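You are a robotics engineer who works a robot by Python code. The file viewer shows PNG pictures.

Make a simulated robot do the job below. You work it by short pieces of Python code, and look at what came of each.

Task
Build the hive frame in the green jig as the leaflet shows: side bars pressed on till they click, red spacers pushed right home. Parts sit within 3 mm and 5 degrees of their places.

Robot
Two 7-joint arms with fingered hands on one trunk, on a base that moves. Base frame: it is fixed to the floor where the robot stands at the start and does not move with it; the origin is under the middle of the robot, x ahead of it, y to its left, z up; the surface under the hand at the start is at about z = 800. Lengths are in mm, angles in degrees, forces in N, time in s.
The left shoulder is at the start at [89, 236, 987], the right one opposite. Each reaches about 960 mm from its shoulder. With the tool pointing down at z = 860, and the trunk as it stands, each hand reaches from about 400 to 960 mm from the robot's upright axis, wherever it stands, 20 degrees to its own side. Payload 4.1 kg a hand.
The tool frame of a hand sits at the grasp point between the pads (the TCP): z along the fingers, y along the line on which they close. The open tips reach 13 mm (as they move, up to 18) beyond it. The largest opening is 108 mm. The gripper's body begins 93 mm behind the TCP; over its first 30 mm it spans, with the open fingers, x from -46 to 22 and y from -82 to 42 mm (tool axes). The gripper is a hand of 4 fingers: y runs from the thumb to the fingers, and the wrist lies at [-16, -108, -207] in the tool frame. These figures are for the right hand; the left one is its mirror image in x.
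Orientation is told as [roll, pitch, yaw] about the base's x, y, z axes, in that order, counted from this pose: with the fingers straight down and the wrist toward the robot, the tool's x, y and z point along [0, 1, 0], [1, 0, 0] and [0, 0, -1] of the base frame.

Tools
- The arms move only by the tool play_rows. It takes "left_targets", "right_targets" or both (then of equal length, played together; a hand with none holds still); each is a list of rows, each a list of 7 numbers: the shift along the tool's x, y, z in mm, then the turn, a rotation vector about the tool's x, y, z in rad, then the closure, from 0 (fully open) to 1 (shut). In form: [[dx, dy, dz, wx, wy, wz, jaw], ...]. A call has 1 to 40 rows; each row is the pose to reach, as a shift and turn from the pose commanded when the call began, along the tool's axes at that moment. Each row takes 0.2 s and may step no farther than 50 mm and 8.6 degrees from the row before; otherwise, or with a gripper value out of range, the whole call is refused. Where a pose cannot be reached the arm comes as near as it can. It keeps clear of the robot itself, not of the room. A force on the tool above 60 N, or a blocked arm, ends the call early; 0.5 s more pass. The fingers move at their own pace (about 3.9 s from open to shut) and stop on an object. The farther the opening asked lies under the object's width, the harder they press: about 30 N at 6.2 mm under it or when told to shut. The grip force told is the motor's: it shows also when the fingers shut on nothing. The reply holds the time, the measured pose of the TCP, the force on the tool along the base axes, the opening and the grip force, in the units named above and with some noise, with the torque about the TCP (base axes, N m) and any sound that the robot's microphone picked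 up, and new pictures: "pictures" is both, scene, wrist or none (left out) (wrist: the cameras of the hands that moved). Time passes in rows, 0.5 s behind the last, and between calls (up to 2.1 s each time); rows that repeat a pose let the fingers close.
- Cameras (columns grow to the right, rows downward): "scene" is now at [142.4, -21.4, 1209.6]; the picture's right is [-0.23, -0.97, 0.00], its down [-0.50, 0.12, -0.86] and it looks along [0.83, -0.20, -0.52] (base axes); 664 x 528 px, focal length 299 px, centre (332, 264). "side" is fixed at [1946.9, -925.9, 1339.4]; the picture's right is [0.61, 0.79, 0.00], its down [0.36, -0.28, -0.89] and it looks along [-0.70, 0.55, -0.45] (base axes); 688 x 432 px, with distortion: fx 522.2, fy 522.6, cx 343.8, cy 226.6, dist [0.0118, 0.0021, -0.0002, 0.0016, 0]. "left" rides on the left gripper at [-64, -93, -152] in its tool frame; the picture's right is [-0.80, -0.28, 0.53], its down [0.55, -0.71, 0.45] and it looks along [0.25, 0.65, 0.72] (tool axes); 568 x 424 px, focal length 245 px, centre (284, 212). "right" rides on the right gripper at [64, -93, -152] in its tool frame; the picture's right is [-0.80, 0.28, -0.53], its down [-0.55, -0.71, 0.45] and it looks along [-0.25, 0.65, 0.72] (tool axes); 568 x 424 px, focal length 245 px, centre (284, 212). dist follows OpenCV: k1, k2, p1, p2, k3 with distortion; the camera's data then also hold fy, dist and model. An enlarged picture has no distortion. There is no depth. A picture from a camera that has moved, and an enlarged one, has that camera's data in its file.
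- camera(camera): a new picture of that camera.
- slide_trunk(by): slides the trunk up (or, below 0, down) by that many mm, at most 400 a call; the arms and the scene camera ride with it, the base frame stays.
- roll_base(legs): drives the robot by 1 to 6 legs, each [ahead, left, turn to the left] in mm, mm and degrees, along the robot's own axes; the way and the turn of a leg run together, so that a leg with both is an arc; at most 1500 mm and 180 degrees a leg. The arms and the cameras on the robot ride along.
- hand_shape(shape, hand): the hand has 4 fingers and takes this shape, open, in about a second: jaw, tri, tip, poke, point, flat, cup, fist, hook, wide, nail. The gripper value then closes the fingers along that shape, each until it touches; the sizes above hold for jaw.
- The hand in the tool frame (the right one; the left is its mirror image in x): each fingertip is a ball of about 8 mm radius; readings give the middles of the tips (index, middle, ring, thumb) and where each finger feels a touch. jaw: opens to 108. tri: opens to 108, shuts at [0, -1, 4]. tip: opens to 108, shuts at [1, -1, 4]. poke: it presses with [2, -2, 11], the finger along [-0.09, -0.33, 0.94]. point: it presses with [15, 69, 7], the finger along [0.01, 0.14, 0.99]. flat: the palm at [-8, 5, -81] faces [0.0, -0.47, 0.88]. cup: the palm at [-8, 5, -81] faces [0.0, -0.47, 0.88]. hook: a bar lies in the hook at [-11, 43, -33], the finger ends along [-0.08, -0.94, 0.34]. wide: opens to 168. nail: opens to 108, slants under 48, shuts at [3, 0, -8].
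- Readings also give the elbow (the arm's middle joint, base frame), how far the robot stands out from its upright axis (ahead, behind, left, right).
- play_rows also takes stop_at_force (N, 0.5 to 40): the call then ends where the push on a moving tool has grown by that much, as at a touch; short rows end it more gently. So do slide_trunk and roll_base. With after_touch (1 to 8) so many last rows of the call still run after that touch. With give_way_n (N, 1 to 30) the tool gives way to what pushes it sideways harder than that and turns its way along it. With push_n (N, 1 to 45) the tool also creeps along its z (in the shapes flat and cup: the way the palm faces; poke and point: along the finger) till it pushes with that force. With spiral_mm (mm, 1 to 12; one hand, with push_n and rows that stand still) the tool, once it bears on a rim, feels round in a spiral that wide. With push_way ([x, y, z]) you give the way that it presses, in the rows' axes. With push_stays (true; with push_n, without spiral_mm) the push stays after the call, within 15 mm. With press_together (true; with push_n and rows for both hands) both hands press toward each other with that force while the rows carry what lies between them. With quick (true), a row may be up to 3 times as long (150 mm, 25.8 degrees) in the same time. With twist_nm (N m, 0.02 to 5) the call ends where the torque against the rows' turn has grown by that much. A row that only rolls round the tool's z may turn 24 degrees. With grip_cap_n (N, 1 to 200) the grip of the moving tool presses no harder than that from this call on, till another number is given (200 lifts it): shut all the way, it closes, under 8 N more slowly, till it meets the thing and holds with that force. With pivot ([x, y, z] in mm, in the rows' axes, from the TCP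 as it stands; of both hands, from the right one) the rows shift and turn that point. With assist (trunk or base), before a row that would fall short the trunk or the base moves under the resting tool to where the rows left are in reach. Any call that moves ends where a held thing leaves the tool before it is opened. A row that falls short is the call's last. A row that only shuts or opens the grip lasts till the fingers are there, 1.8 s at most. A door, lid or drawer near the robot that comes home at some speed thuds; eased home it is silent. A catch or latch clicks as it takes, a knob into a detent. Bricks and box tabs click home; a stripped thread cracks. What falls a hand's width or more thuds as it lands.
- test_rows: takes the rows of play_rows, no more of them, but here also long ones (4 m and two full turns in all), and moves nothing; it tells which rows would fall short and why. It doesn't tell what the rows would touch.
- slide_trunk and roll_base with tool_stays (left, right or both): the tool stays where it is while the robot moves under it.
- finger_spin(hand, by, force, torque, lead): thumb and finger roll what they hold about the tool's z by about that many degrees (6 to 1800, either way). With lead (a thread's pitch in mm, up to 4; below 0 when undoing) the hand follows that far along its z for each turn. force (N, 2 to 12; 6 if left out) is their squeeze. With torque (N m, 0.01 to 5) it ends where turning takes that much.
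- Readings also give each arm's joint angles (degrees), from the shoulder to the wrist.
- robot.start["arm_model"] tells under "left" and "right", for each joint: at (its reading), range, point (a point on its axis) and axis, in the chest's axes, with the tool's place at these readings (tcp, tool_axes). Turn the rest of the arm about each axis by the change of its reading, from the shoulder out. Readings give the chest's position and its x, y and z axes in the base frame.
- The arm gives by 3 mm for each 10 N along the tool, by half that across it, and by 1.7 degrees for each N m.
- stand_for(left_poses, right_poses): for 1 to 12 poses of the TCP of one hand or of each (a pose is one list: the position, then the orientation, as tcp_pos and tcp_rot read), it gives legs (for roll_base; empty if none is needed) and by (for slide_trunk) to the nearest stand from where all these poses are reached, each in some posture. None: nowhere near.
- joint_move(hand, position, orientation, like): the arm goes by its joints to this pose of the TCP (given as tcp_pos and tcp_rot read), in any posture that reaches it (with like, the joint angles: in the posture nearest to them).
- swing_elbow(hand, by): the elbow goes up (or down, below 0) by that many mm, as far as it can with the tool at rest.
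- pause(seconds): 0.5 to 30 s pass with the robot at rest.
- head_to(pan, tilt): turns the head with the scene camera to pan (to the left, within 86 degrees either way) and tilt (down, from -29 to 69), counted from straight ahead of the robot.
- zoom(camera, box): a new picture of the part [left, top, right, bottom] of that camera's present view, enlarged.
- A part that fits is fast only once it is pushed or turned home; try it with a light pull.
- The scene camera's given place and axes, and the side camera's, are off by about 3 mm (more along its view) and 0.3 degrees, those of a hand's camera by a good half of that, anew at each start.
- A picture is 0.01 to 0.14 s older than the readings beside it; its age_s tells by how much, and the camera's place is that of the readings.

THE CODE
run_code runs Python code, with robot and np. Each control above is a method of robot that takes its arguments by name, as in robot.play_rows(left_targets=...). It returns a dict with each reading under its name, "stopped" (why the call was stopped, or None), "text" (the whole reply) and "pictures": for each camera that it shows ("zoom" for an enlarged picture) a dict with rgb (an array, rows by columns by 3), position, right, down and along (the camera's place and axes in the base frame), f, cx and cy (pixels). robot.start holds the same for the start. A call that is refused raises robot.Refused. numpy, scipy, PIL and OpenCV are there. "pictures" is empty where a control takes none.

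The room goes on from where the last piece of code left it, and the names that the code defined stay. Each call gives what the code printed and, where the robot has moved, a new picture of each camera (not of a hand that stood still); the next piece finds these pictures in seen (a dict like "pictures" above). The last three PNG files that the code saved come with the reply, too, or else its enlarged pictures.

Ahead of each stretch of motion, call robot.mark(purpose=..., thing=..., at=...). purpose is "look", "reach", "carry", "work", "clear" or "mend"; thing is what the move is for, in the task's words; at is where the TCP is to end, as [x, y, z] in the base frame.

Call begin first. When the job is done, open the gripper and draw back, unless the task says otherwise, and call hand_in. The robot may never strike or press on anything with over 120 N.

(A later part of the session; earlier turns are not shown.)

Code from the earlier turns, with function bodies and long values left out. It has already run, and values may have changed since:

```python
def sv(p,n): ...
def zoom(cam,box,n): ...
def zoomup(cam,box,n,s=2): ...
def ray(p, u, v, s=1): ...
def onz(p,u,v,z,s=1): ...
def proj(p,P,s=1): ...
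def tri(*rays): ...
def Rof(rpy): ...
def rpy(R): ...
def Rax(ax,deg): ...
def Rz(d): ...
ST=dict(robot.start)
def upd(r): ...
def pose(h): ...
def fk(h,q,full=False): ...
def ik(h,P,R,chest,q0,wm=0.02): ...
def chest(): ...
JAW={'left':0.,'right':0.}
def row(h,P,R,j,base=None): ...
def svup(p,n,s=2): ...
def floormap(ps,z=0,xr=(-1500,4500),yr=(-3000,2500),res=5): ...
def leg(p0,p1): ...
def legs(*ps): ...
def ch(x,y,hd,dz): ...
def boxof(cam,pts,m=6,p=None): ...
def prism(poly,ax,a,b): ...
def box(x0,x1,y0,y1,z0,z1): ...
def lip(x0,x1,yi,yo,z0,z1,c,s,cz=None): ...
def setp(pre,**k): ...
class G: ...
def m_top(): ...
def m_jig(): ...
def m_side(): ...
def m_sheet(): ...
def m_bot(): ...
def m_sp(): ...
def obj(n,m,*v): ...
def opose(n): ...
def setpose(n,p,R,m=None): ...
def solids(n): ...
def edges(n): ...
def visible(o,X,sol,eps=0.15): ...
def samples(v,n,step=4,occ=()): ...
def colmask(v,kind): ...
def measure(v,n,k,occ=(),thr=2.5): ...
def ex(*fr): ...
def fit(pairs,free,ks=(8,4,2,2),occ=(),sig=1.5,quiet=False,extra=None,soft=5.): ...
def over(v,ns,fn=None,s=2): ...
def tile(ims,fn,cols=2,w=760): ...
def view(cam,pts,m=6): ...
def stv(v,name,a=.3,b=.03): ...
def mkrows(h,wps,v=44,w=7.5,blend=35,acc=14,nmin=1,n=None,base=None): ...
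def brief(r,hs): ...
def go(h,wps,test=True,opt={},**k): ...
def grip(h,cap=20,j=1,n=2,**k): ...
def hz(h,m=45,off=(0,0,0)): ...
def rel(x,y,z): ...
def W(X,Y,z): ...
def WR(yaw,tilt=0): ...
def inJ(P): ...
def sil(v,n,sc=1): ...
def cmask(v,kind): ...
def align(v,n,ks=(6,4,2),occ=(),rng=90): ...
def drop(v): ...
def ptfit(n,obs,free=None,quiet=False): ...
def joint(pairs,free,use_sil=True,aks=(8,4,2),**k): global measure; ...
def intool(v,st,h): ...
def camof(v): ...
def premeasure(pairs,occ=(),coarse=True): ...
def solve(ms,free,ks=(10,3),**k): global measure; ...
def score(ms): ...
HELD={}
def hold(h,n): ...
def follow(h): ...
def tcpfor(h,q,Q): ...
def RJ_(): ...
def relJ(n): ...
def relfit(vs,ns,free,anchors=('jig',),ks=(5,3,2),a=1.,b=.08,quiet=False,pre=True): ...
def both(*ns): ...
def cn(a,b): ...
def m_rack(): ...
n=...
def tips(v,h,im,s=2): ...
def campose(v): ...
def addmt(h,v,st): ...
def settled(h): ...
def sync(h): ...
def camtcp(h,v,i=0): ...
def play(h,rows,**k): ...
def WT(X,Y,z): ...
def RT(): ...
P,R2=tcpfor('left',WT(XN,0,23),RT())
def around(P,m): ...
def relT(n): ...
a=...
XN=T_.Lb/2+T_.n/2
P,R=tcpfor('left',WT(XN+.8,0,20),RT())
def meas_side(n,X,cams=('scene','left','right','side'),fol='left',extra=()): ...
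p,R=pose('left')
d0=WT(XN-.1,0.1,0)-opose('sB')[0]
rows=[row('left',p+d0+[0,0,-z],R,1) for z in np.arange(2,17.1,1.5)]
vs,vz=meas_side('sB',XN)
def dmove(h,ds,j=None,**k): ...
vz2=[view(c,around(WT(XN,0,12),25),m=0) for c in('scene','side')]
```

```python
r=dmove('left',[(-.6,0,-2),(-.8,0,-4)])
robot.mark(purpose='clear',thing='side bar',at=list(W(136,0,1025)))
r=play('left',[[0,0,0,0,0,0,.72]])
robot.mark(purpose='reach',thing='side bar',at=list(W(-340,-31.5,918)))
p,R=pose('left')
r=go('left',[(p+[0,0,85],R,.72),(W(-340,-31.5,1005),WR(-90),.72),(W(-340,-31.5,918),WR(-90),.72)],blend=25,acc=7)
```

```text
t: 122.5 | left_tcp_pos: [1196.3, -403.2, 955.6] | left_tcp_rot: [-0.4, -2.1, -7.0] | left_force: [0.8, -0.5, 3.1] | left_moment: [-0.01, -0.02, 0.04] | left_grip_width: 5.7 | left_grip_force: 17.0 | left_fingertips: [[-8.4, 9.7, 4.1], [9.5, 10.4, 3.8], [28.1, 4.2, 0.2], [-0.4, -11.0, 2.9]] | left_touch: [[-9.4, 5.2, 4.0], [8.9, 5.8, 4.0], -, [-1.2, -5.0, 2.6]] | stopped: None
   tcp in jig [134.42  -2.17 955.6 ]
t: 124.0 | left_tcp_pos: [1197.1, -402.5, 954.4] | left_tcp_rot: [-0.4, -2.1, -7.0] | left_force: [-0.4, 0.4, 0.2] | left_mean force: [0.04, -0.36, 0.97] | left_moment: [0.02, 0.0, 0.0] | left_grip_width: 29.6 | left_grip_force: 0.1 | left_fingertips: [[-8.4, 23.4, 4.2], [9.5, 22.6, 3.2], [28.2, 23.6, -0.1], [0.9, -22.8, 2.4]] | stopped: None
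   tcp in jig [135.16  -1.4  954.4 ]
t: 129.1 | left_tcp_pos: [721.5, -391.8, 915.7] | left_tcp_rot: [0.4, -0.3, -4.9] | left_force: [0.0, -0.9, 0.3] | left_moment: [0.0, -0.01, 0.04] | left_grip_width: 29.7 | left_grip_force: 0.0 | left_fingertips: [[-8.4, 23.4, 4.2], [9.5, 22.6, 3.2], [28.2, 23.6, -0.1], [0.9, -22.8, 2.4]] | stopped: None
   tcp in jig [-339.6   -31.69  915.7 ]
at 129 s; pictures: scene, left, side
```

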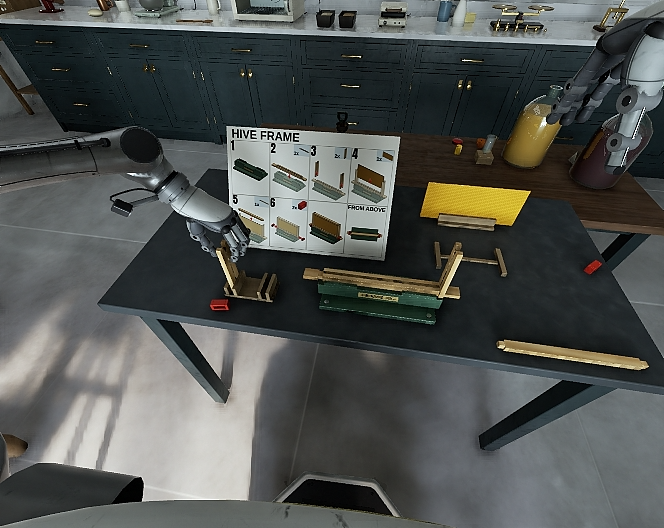

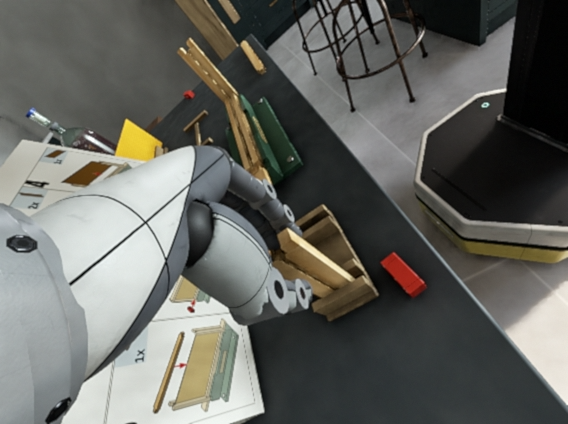

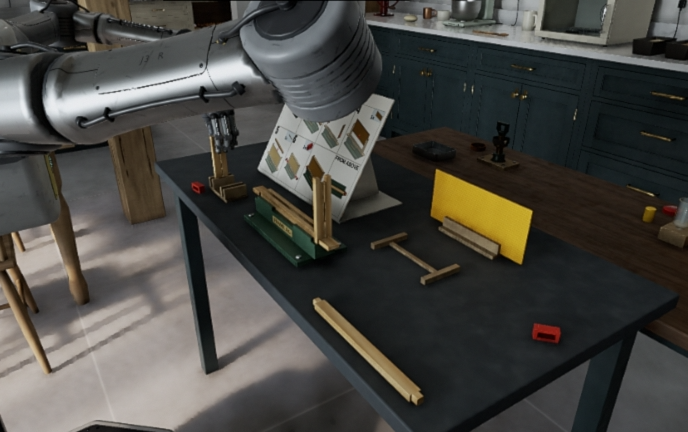

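```python
vs=[view(c,both('jig','th','sB')) for c in('scene','right','side')]
relfit(vs,['th','sB'],ex('th:x,y,z,rz','sB'),a=1.5);print(relT('sB'))
tile([over(v,['th','jig','sB']) for v in vs],'z1.png',cols=3,w=600)
v2=[view(c,hz('left',40,(0,0,5))) for c in('scene','left','side')]
tile([tips(v,'left',over(v,['sA','rack'])) for v in v2],'z2.png',cols=3,w=600)
```

```text
scene/th:1078:0.25 scene/sB:290:0.25 scene/jig:860:0.25 right/th:1252:0.25 right/sB:188:0.25 right/jig:752:0.25 side/th:670:0.25 side/sB:476:0.25 side/jig:490:0.50
s9right [-1.1   1.43  0.11 -0.    0.05 -0.01]
s9scene [-0.01  0.33 -0.09  0.01  0.    0.  ]
s9side [-0.03 -0.01  0.02 -0.   -0.    0.  ]
th in jig frame [ -0.5   -0.36 845.09   0.     0.    -0.24]
sB in jig frame [134.68  -0.93 845.44   0.09  -0.03  -0.56]
[135.19  -0.02   0.36   0.09  -0.03  -0.32]
at 129 s; pictures: z1.png, z2.png
```

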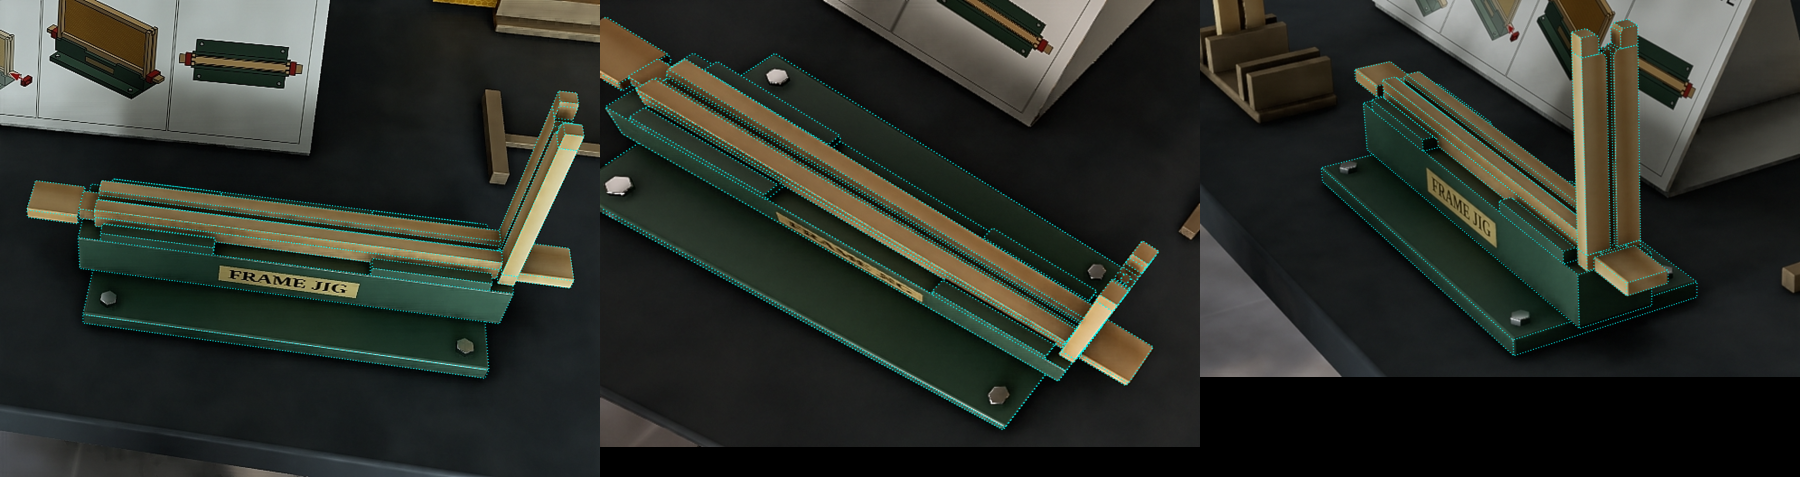

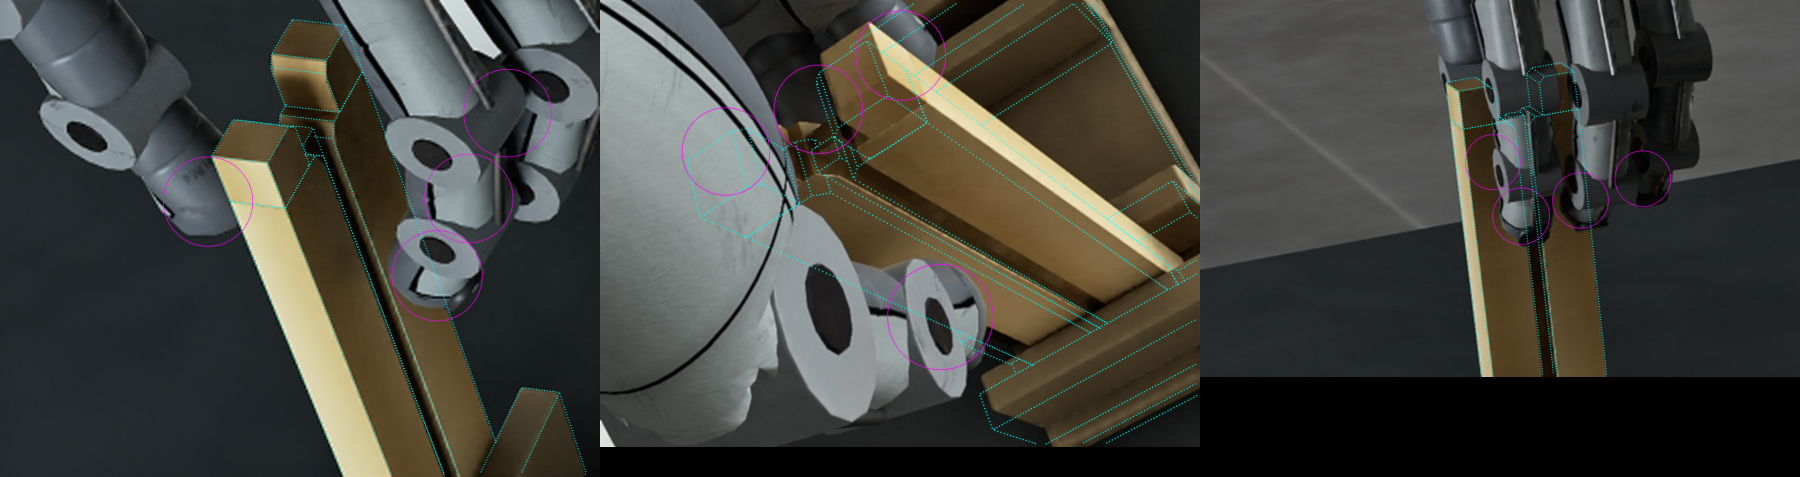

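```python
XN=135.0
r=grip('left',17)
assert ST['left_grip_width']>3
n,a,A=hold('left','sA')
Rt=pose('left')[1].T@Rax(RJ_()[:,1],2.2)@pose('left')[1];HELD['left']=(n,Rt@a,Rt@A)
robot.mark(purpose='carry',thing='side bar',at=list(tcpfor('left',WT(-XN,0,0),RT())[0]))
p,R=pose('left');P,R2=tcpfor('left',WT(-XN-.5,0,23),RT())
r=go('left',[(p+[0,0,85],R,1),(P+[-8,0,25],R2,1),(P,R2,1)],blend=25,acc=9);print(ST['left_joint angles'])
```

```text
t: 131.2 | left_tcp_pos: [721.7, -391.8, 915.8] | left_tcp_rot: [0.3, -0.3, -4.7] | left_force: [0.5, -1.0, 0.6] | left_mean force: [0.22, -0.07, 0.23] | left_moment: [-0.01, -0.07, 0.01] | left_grip_width: 1.4 | left_grip_force: 14.0 | left_fingertips: [[-9.0, 6.7, 4.3], [9.5, 8.5, 4.7], [28.1, 2.5, -0.1], [-0.2, -11.9, 2.9]] | left_touch: [[-9.5, 2.3, 4.8], [10.1, 2.1, 3.7], -, [0.1, -8.2, 3.2]] | stopped: None
   tcp in jig [-339.4   -31.67  915.8 ]
Traceback (most recent call last):
  File "code54", line 3, in <module>
    assert ST['left_grip_width']>3
           ^^^^^^^^^^^^^^^^^^^^^^^
AssertionError
at 131 s; pictures: scene, left, side
```

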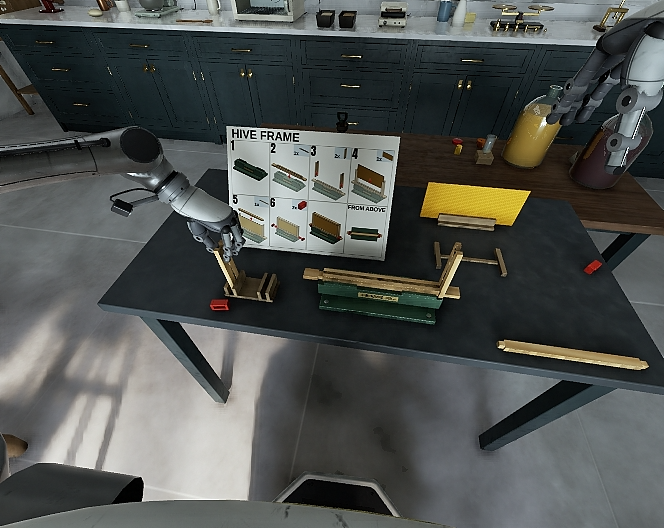

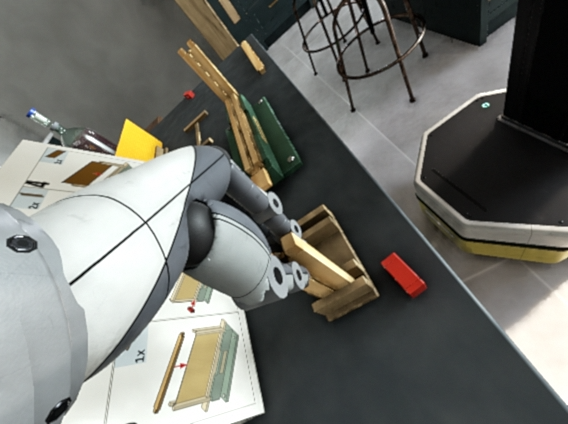

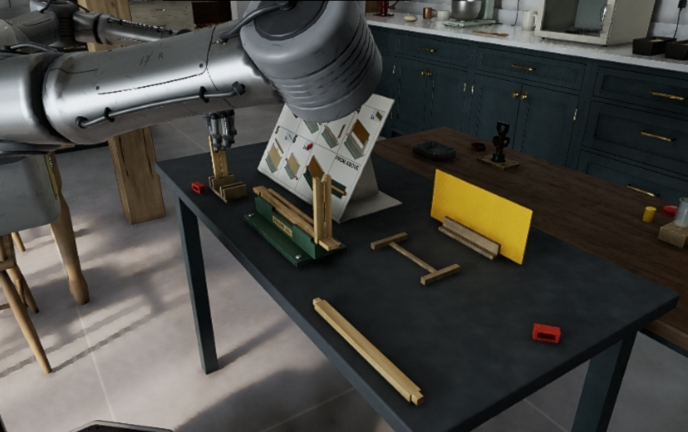

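```python
vs,vz=meas_side('sA',-XN,cams=('scene','left','side'),extra=('sB',))
```

```text
pred [-339.31  -31.18  -36.68    0.15    0.      0.28]
meas [-338.87  -32.38  -37.8    -0.22   -0.5     0.51]
at 131 s; pictures: z1.png, z2.png
```

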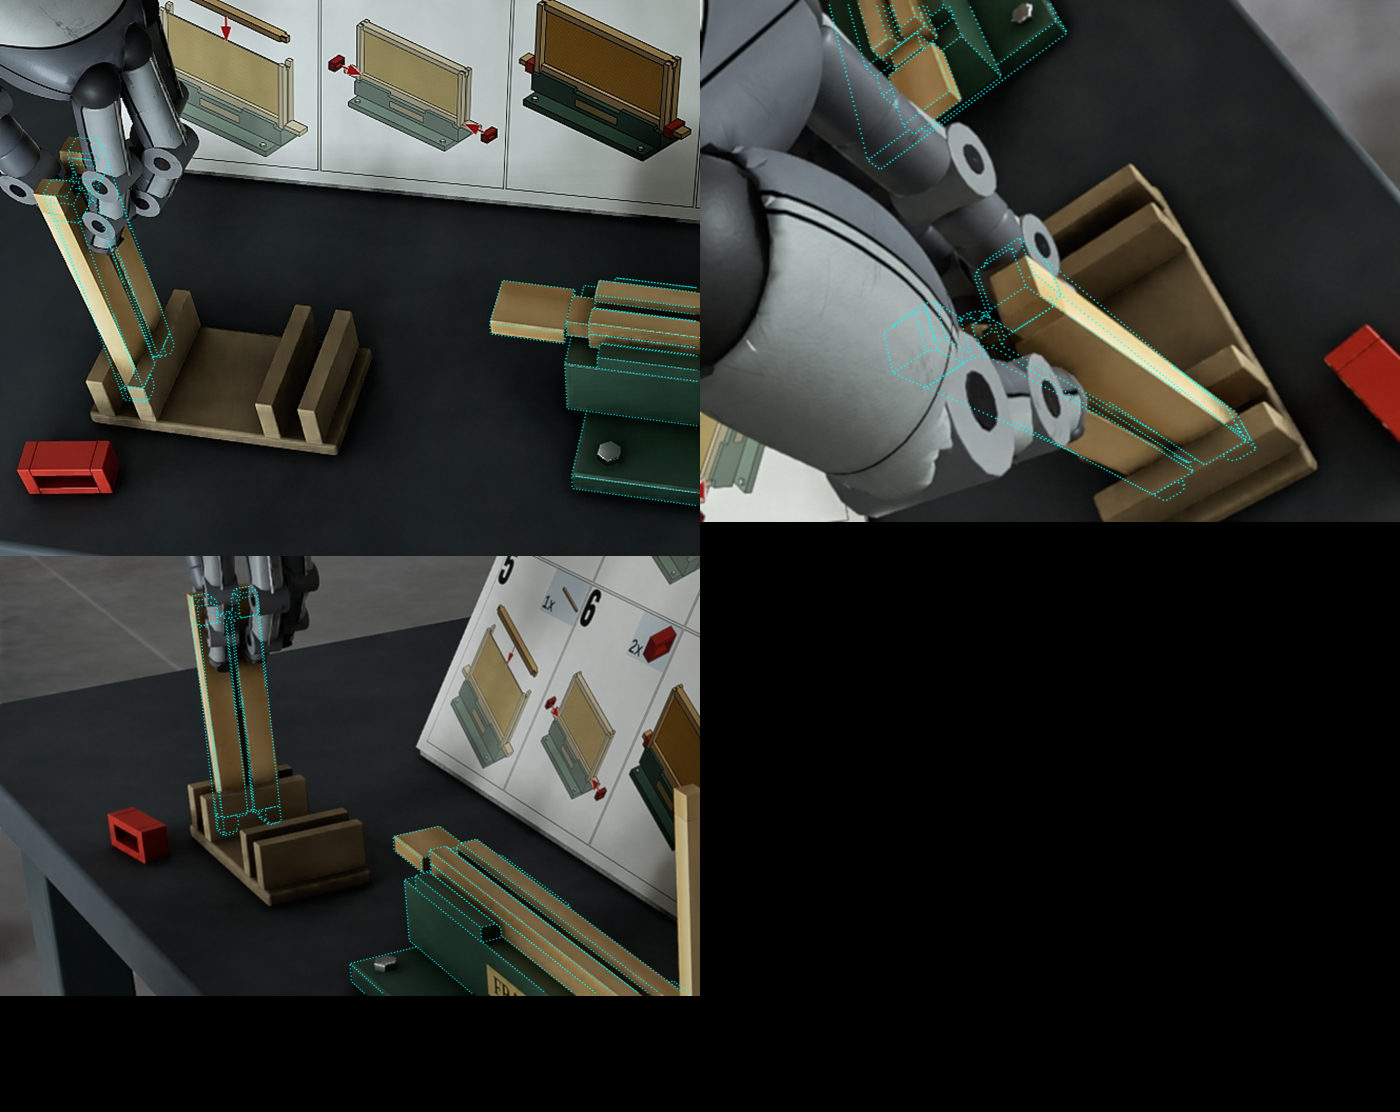

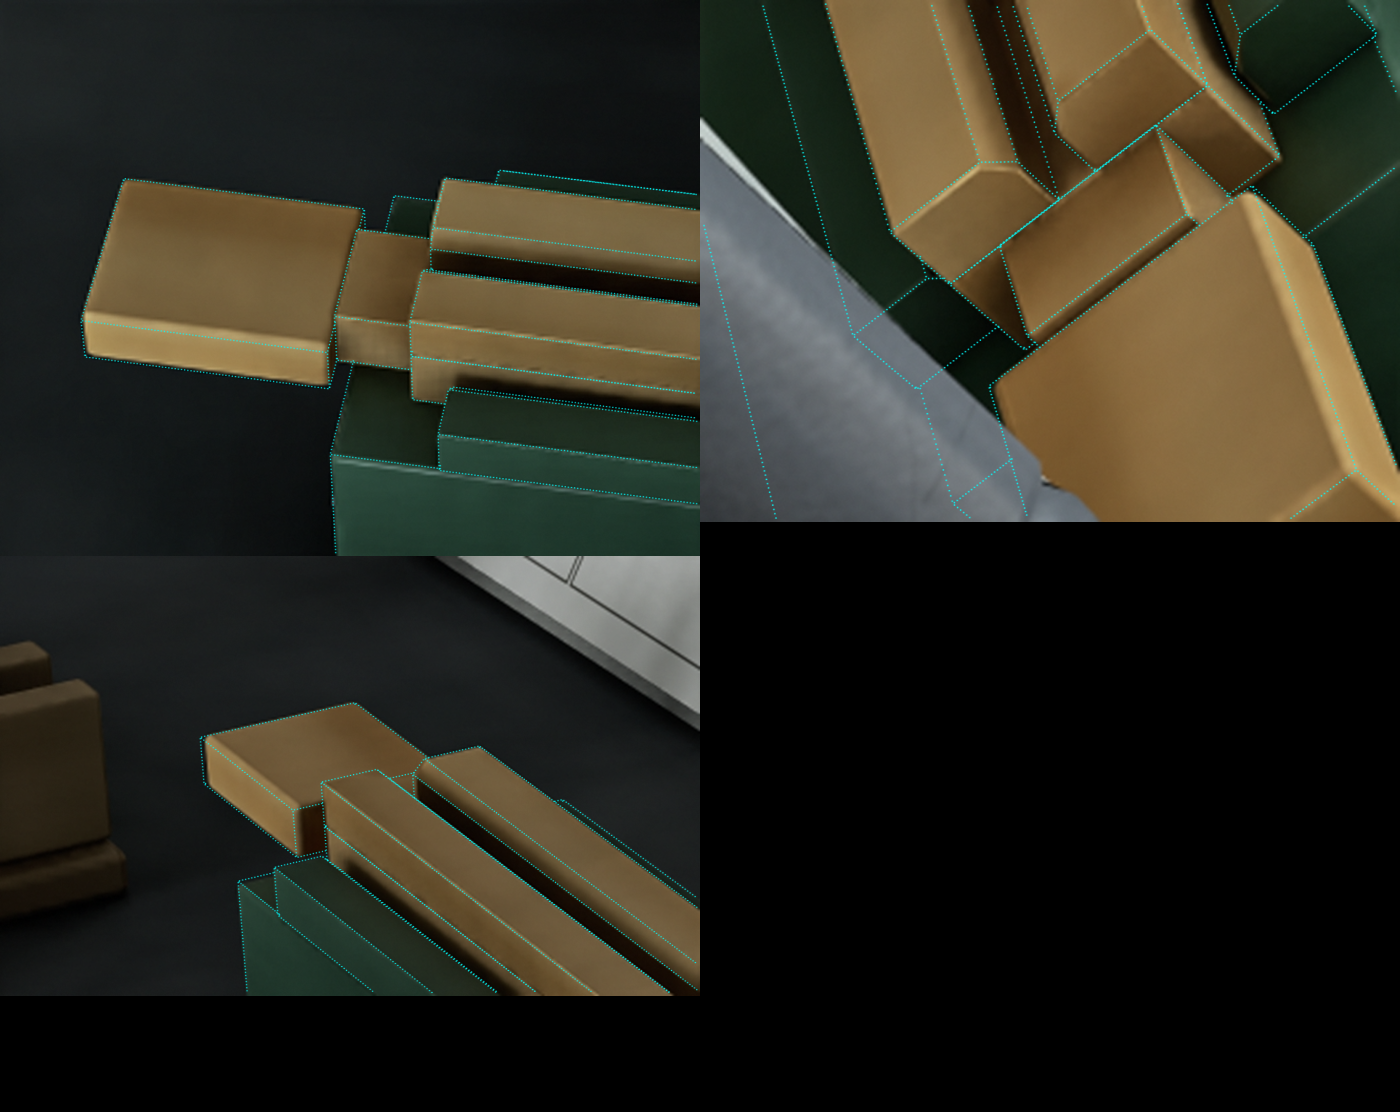

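```python
setpose('sB',WT(135.19,0,.36),RT())
setpose('sA',W(-339.5,-30.1,808.5),RJ_()@Rax([0,1,0],-1.5))
vs=[view(c,both('sA','rack')) for c in('scene','left','side')]
relfit(vs,['sA'],ex('sA'),anchors=('rack',),a=2)
n,a,A=hold('left','sA');print(a,A)
robot.mark(purpose='carry',thing='side bar',at=list(tcpfor('left',WT(-XN,0,0),RT())[0]))
# the first bar settled to about 2 deg in this grip once free of the rack
p,R=pose('left');Q=RJ_()@Rax([0,1,0],1.0)@Rz(relJ('sA')[5]);g=opose('sA')[0]+opose('sA')[1]@[0,0,103.5]
setpose('sA',g-Q@[0,0,103.5],Q);hold('left','sA')
P,R2=tcpfor('left',WT(-XN-.5,0,23),RT())
r=go('left',[(p+[0,0,85],R,1),(P+[-8,0,25],R2,1),(P,R2,1)],blend=25,acc=9);print(ST['left_joint angles'])
```

```text
scene/sA:370:0.25 scene/rack:618:0.25 left/sA:124:0.75 left/rack:423:1.00 side/sA:244:0.50 side/rack:480:0.25
s11left [ 2.52  3.03  9.73  0.09 -0.01 -0.02]
s11scene [ 0.25  0.21 -0.38  0.01  0.    0.03]
s11side [ 0.08  0.    0.01 -0.    0.   -0.  ]
sA in jig frame [-338.89  -30.05  808.67    0.76   -2.18   -0.95]
[  1.06  -0.04 107.14] [[-0.02  1.   -0.01]
 [ 1.    0.02 -0.03]
 [-0.03 -0.01 -1.  ]]
t: 134.2 | left_tcp_pos: [931.5, -377.2, 974.3] | left_tcp_rot: [0.2, -1.2, -4.0] | left_force: [0.1, 0.3, 0.3] | left_moment: [0.01, 0.0, 0.03] | left_grip_width: 0.0 | left_grip_force: 16.6 | left_fingertips: [[-9.0, 6.7, 4.3], [9.4, 9.3, 4.9], [28.2, 1.0, 0.3], [-0.3, -13.0, 4.5]] | left_touch: [[-8.8, 2.4, 5.1], [9.2, 4.3, 4.7], -, [0.1, -6.2, 4.9]] | stopped: None
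   tcp in jig [-131.64    0.94  974.3 ]
[78.4, 59.7, -71.1, 115.1, 108.2, -52.0, -27.1]
at 134 s; pictures: scene, left, side, 291_zoom.png, 293_zoom.png, 295_zoom.png
```

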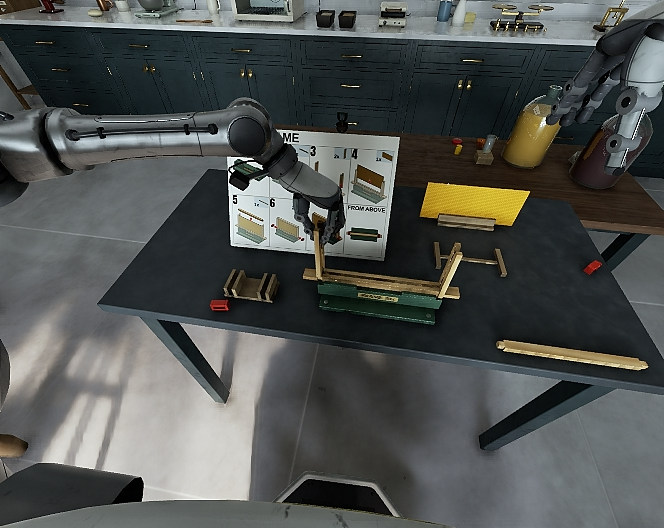

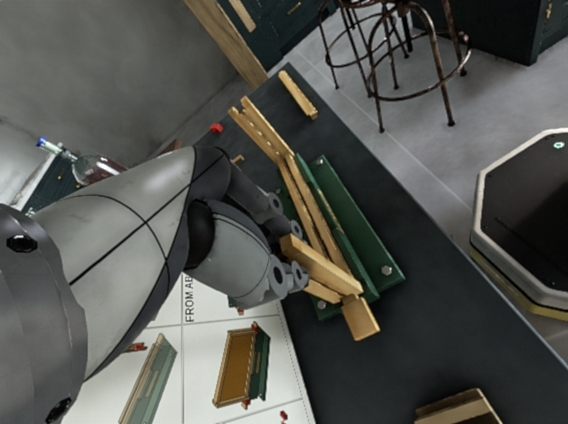

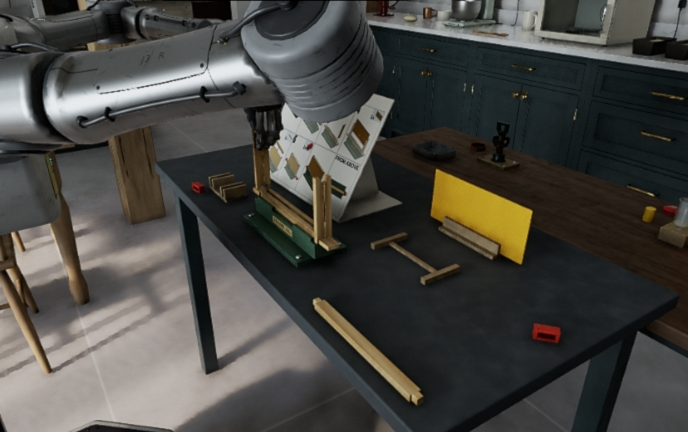

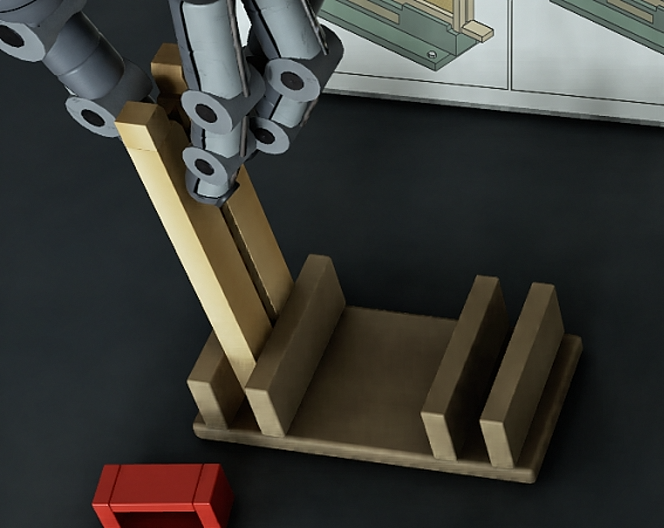

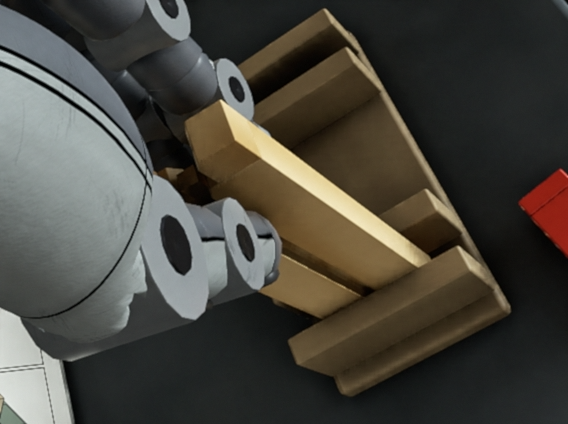

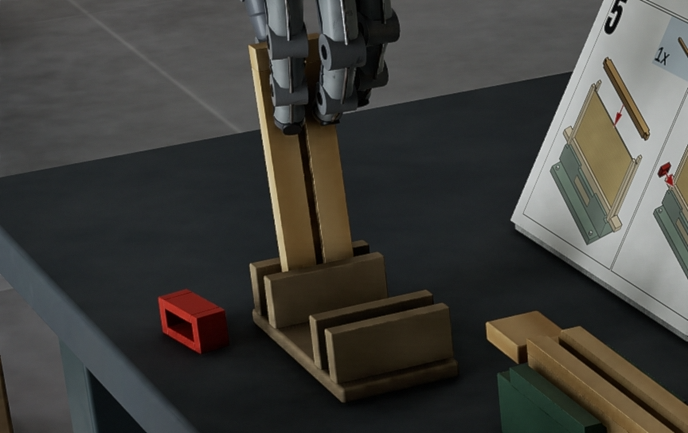

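```python
vs,vz=meas_side('sA',-XN,cams=('scene','left','side'),extra=('sB',))
```

```text
pred [-134.71    0.83   21.95   -0.1     0.1    -0.02]
meas [-134.57   -2.69   20.32   -0.72   -0.28   -5.68]
at 134 s; pictures: z1.png, z2.png
```

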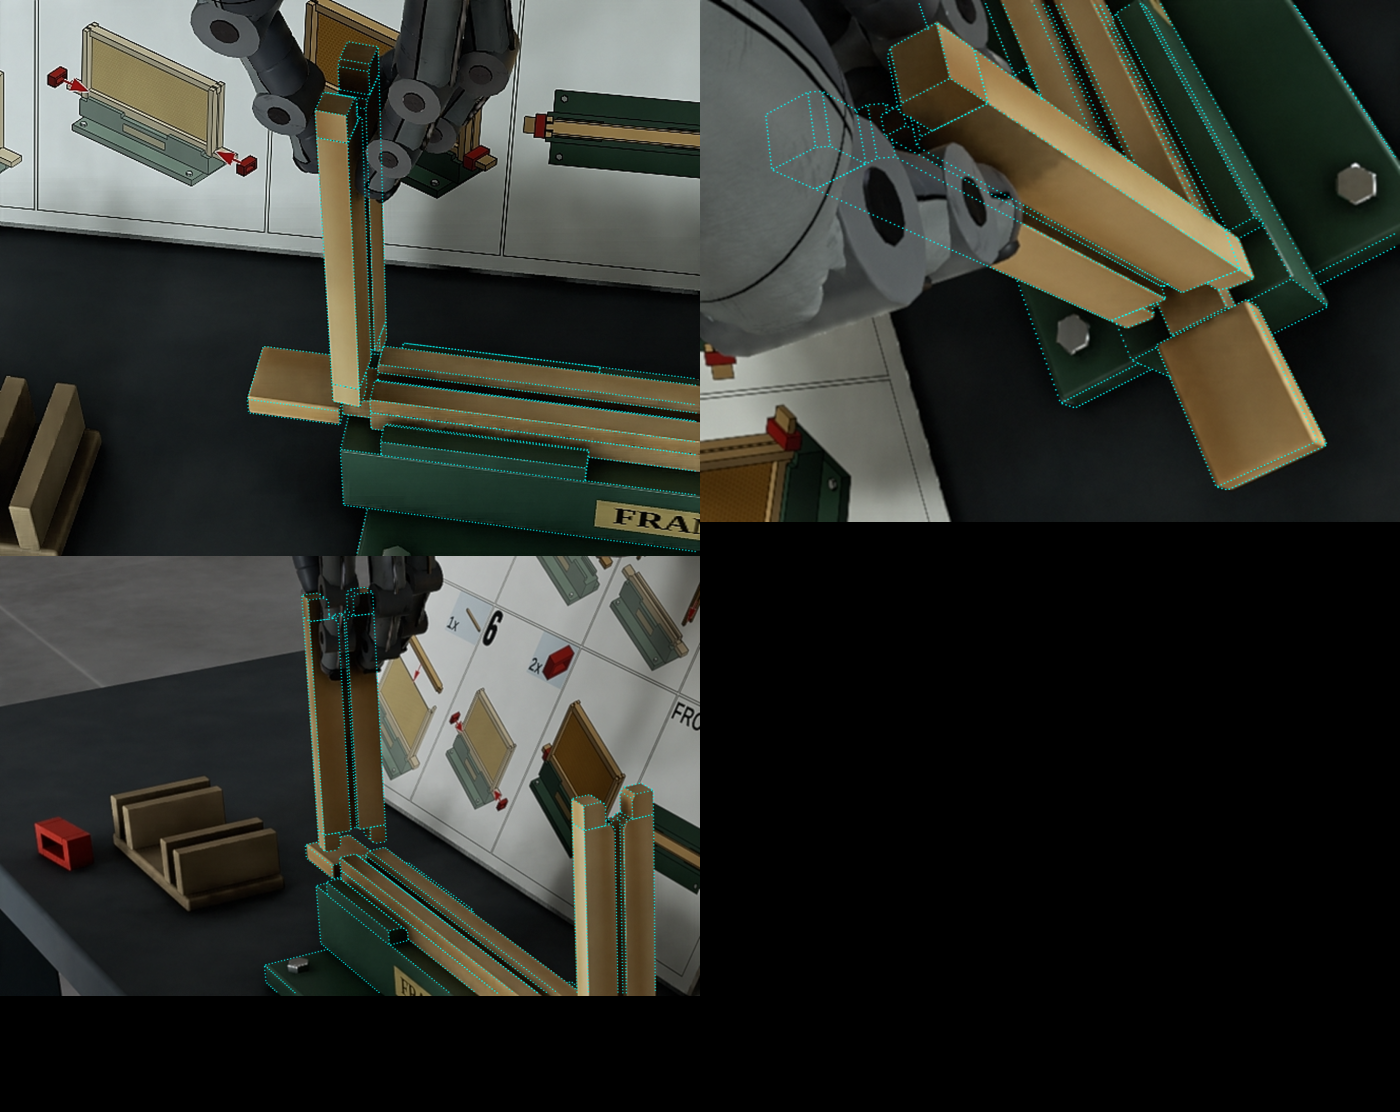

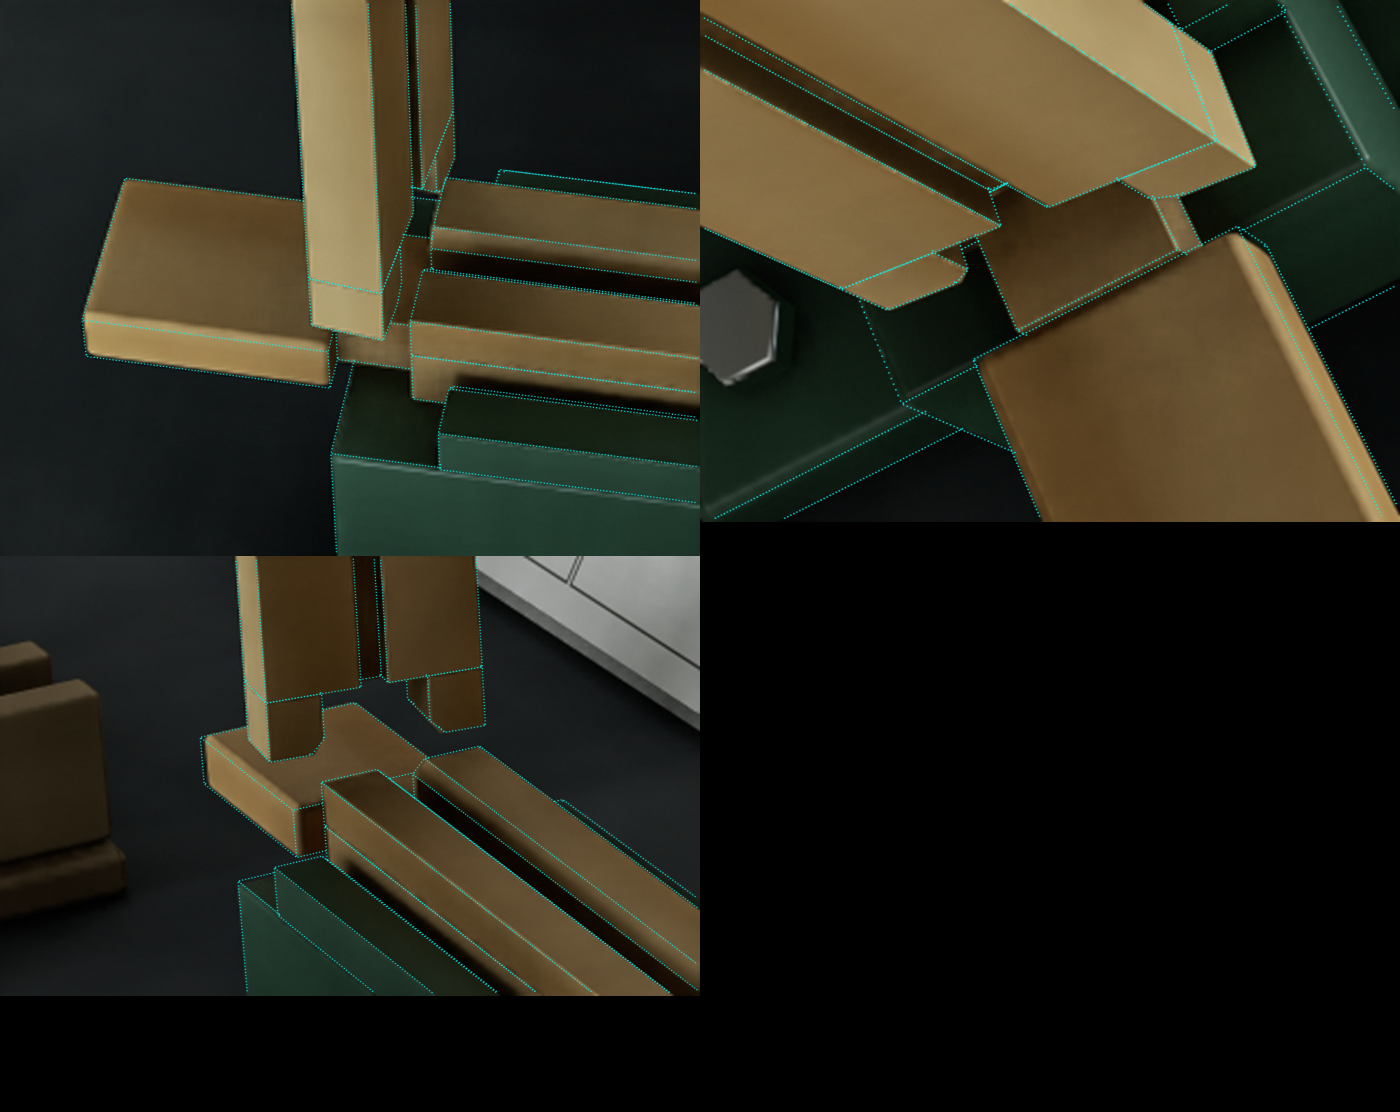

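```python
hold('left','sA')
P,R=tcpfor('left',WT(-XN-1.1,0,19.5),RT());P2,_=tcpfor('left',WT(-XN-.8,0,11.8),RT())
rows=mkrows('left',[(P,R,1)],n=3,acc=1)+[row('left',P+(P2-P)*t,R,1) for t in(.25,.6,.9,1)]
r=play('left',rows,stop_at_force=4)
```

```text
t: 136.1 | left_tcp_pos: [928.1, -376.7, 967.8] | left_tcp_rot: [1.1, -1.0, 1.4] | left_force: [0.3, -0.6, -0.1] | left_moment: [-0.02, 0.01, -0.02] | left_grip_width: 0.0 | left_grip_force: 17.2 | left_fingertips: [[-8.4, 6.8, 4.4], [9.4, 9.3, 4.9], [28.2, 1.0, 0.3], [-0.3, -13.0, 4.5]] | left_touch: [[-6.3, 1.8, 5.5], [9.7, 3.3, 5.2], -, [0.1, -7.2, 3.8]] | stopped: None
   tcp in jig [-135.07    1.14  967.8 ]
at 136 s; pictures: scene, left, side
```

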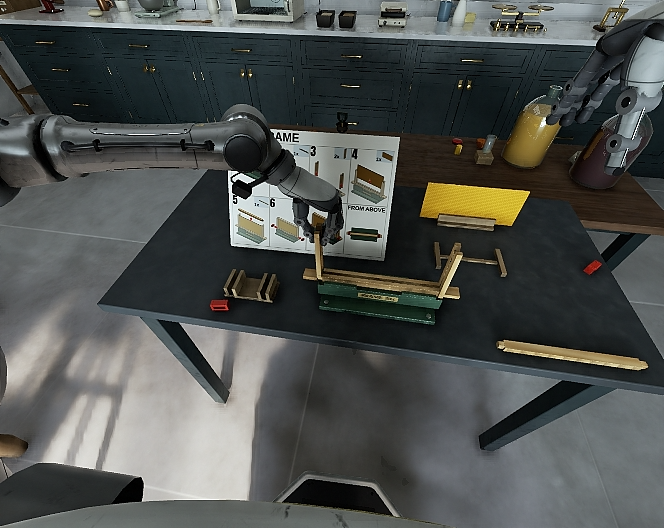

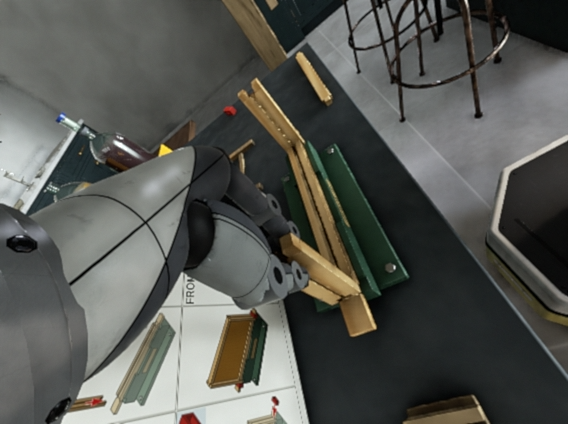

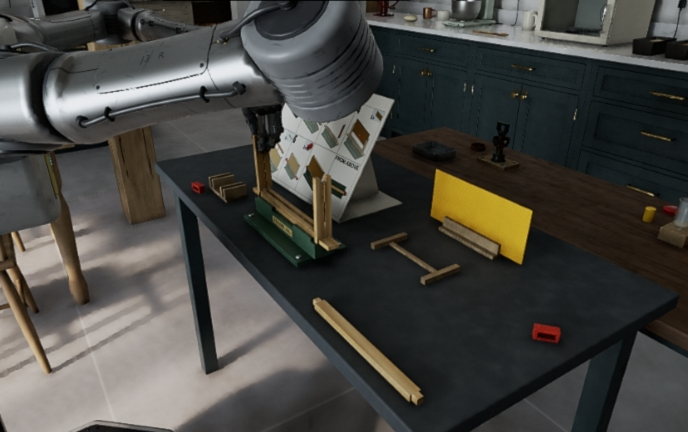

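```python
vs,vz=meas_side('sA',-XN,cams=('scene','left','side'),extra=('sB',))
```

```text
pred [-138.24   -1.15   13.79    0.15    0.02   -0.26]
meas [-137.13    2.74   12.31    1.14   -0.03    2.03]
at 136 s; pictures: z1.png, z2.png
```

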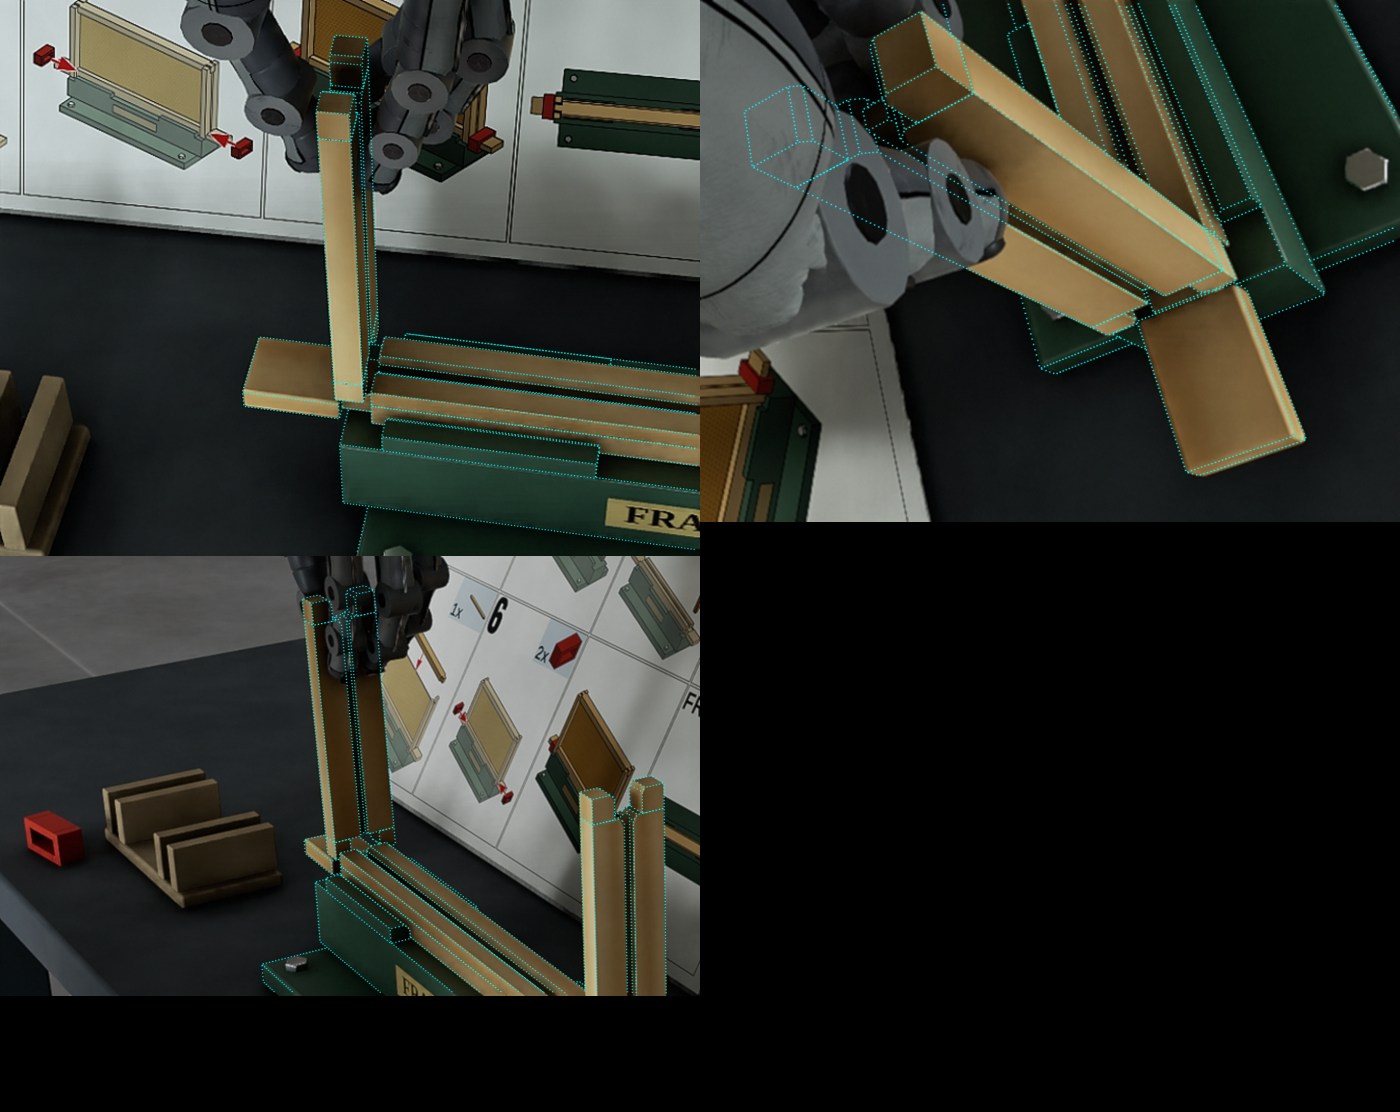

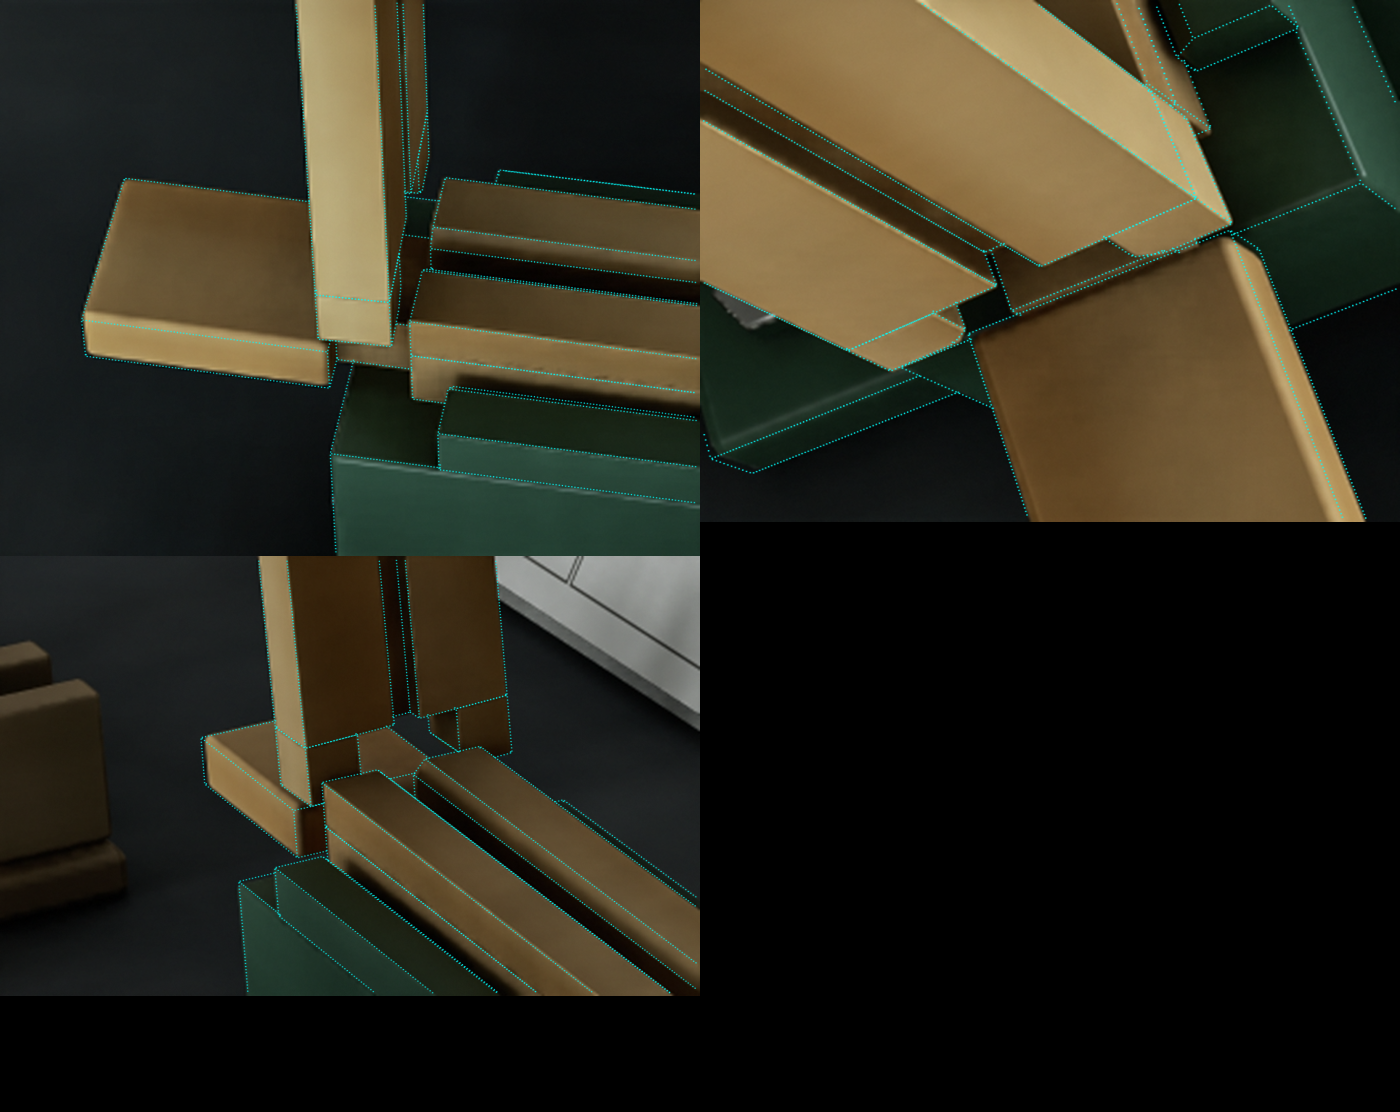

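```python
hold('left','sA')
P,R=tcpfor('left',WT(-XN,0,10.8),RT())
r=play('left',mkrows('left',[(P,R,1)],n=3,acc=1),stop_at_force=4)
```

```text
t: 137.2 | left_tcp_pos: [932.4, -376.4, 965.6] | left_tcp_rot: [-0.3, -1.1, -0.5] | left_force: [-0.6, -0.9, -0.1] | left_moment: [0.0, 0.01, -0.01] | left_grip_width: 1.3 | left_grip_force: 17.3 | left_fingertips: [[-6.5, 6.6, 4.8], [11.6, 8.2, 3.8], [28.2, 1.0, 0.3], [-0.7, -13.2, 2.6]] | left_touch: [[-7.1, 2.3, 4.8], [11.4, 3.1, 3.9], -, [-0.6, -7.0, 2.9]] | stopped: None
   tcp in jig [-130.81    1.81  965.6 ]
at 137 s; pictures: scene, side
```

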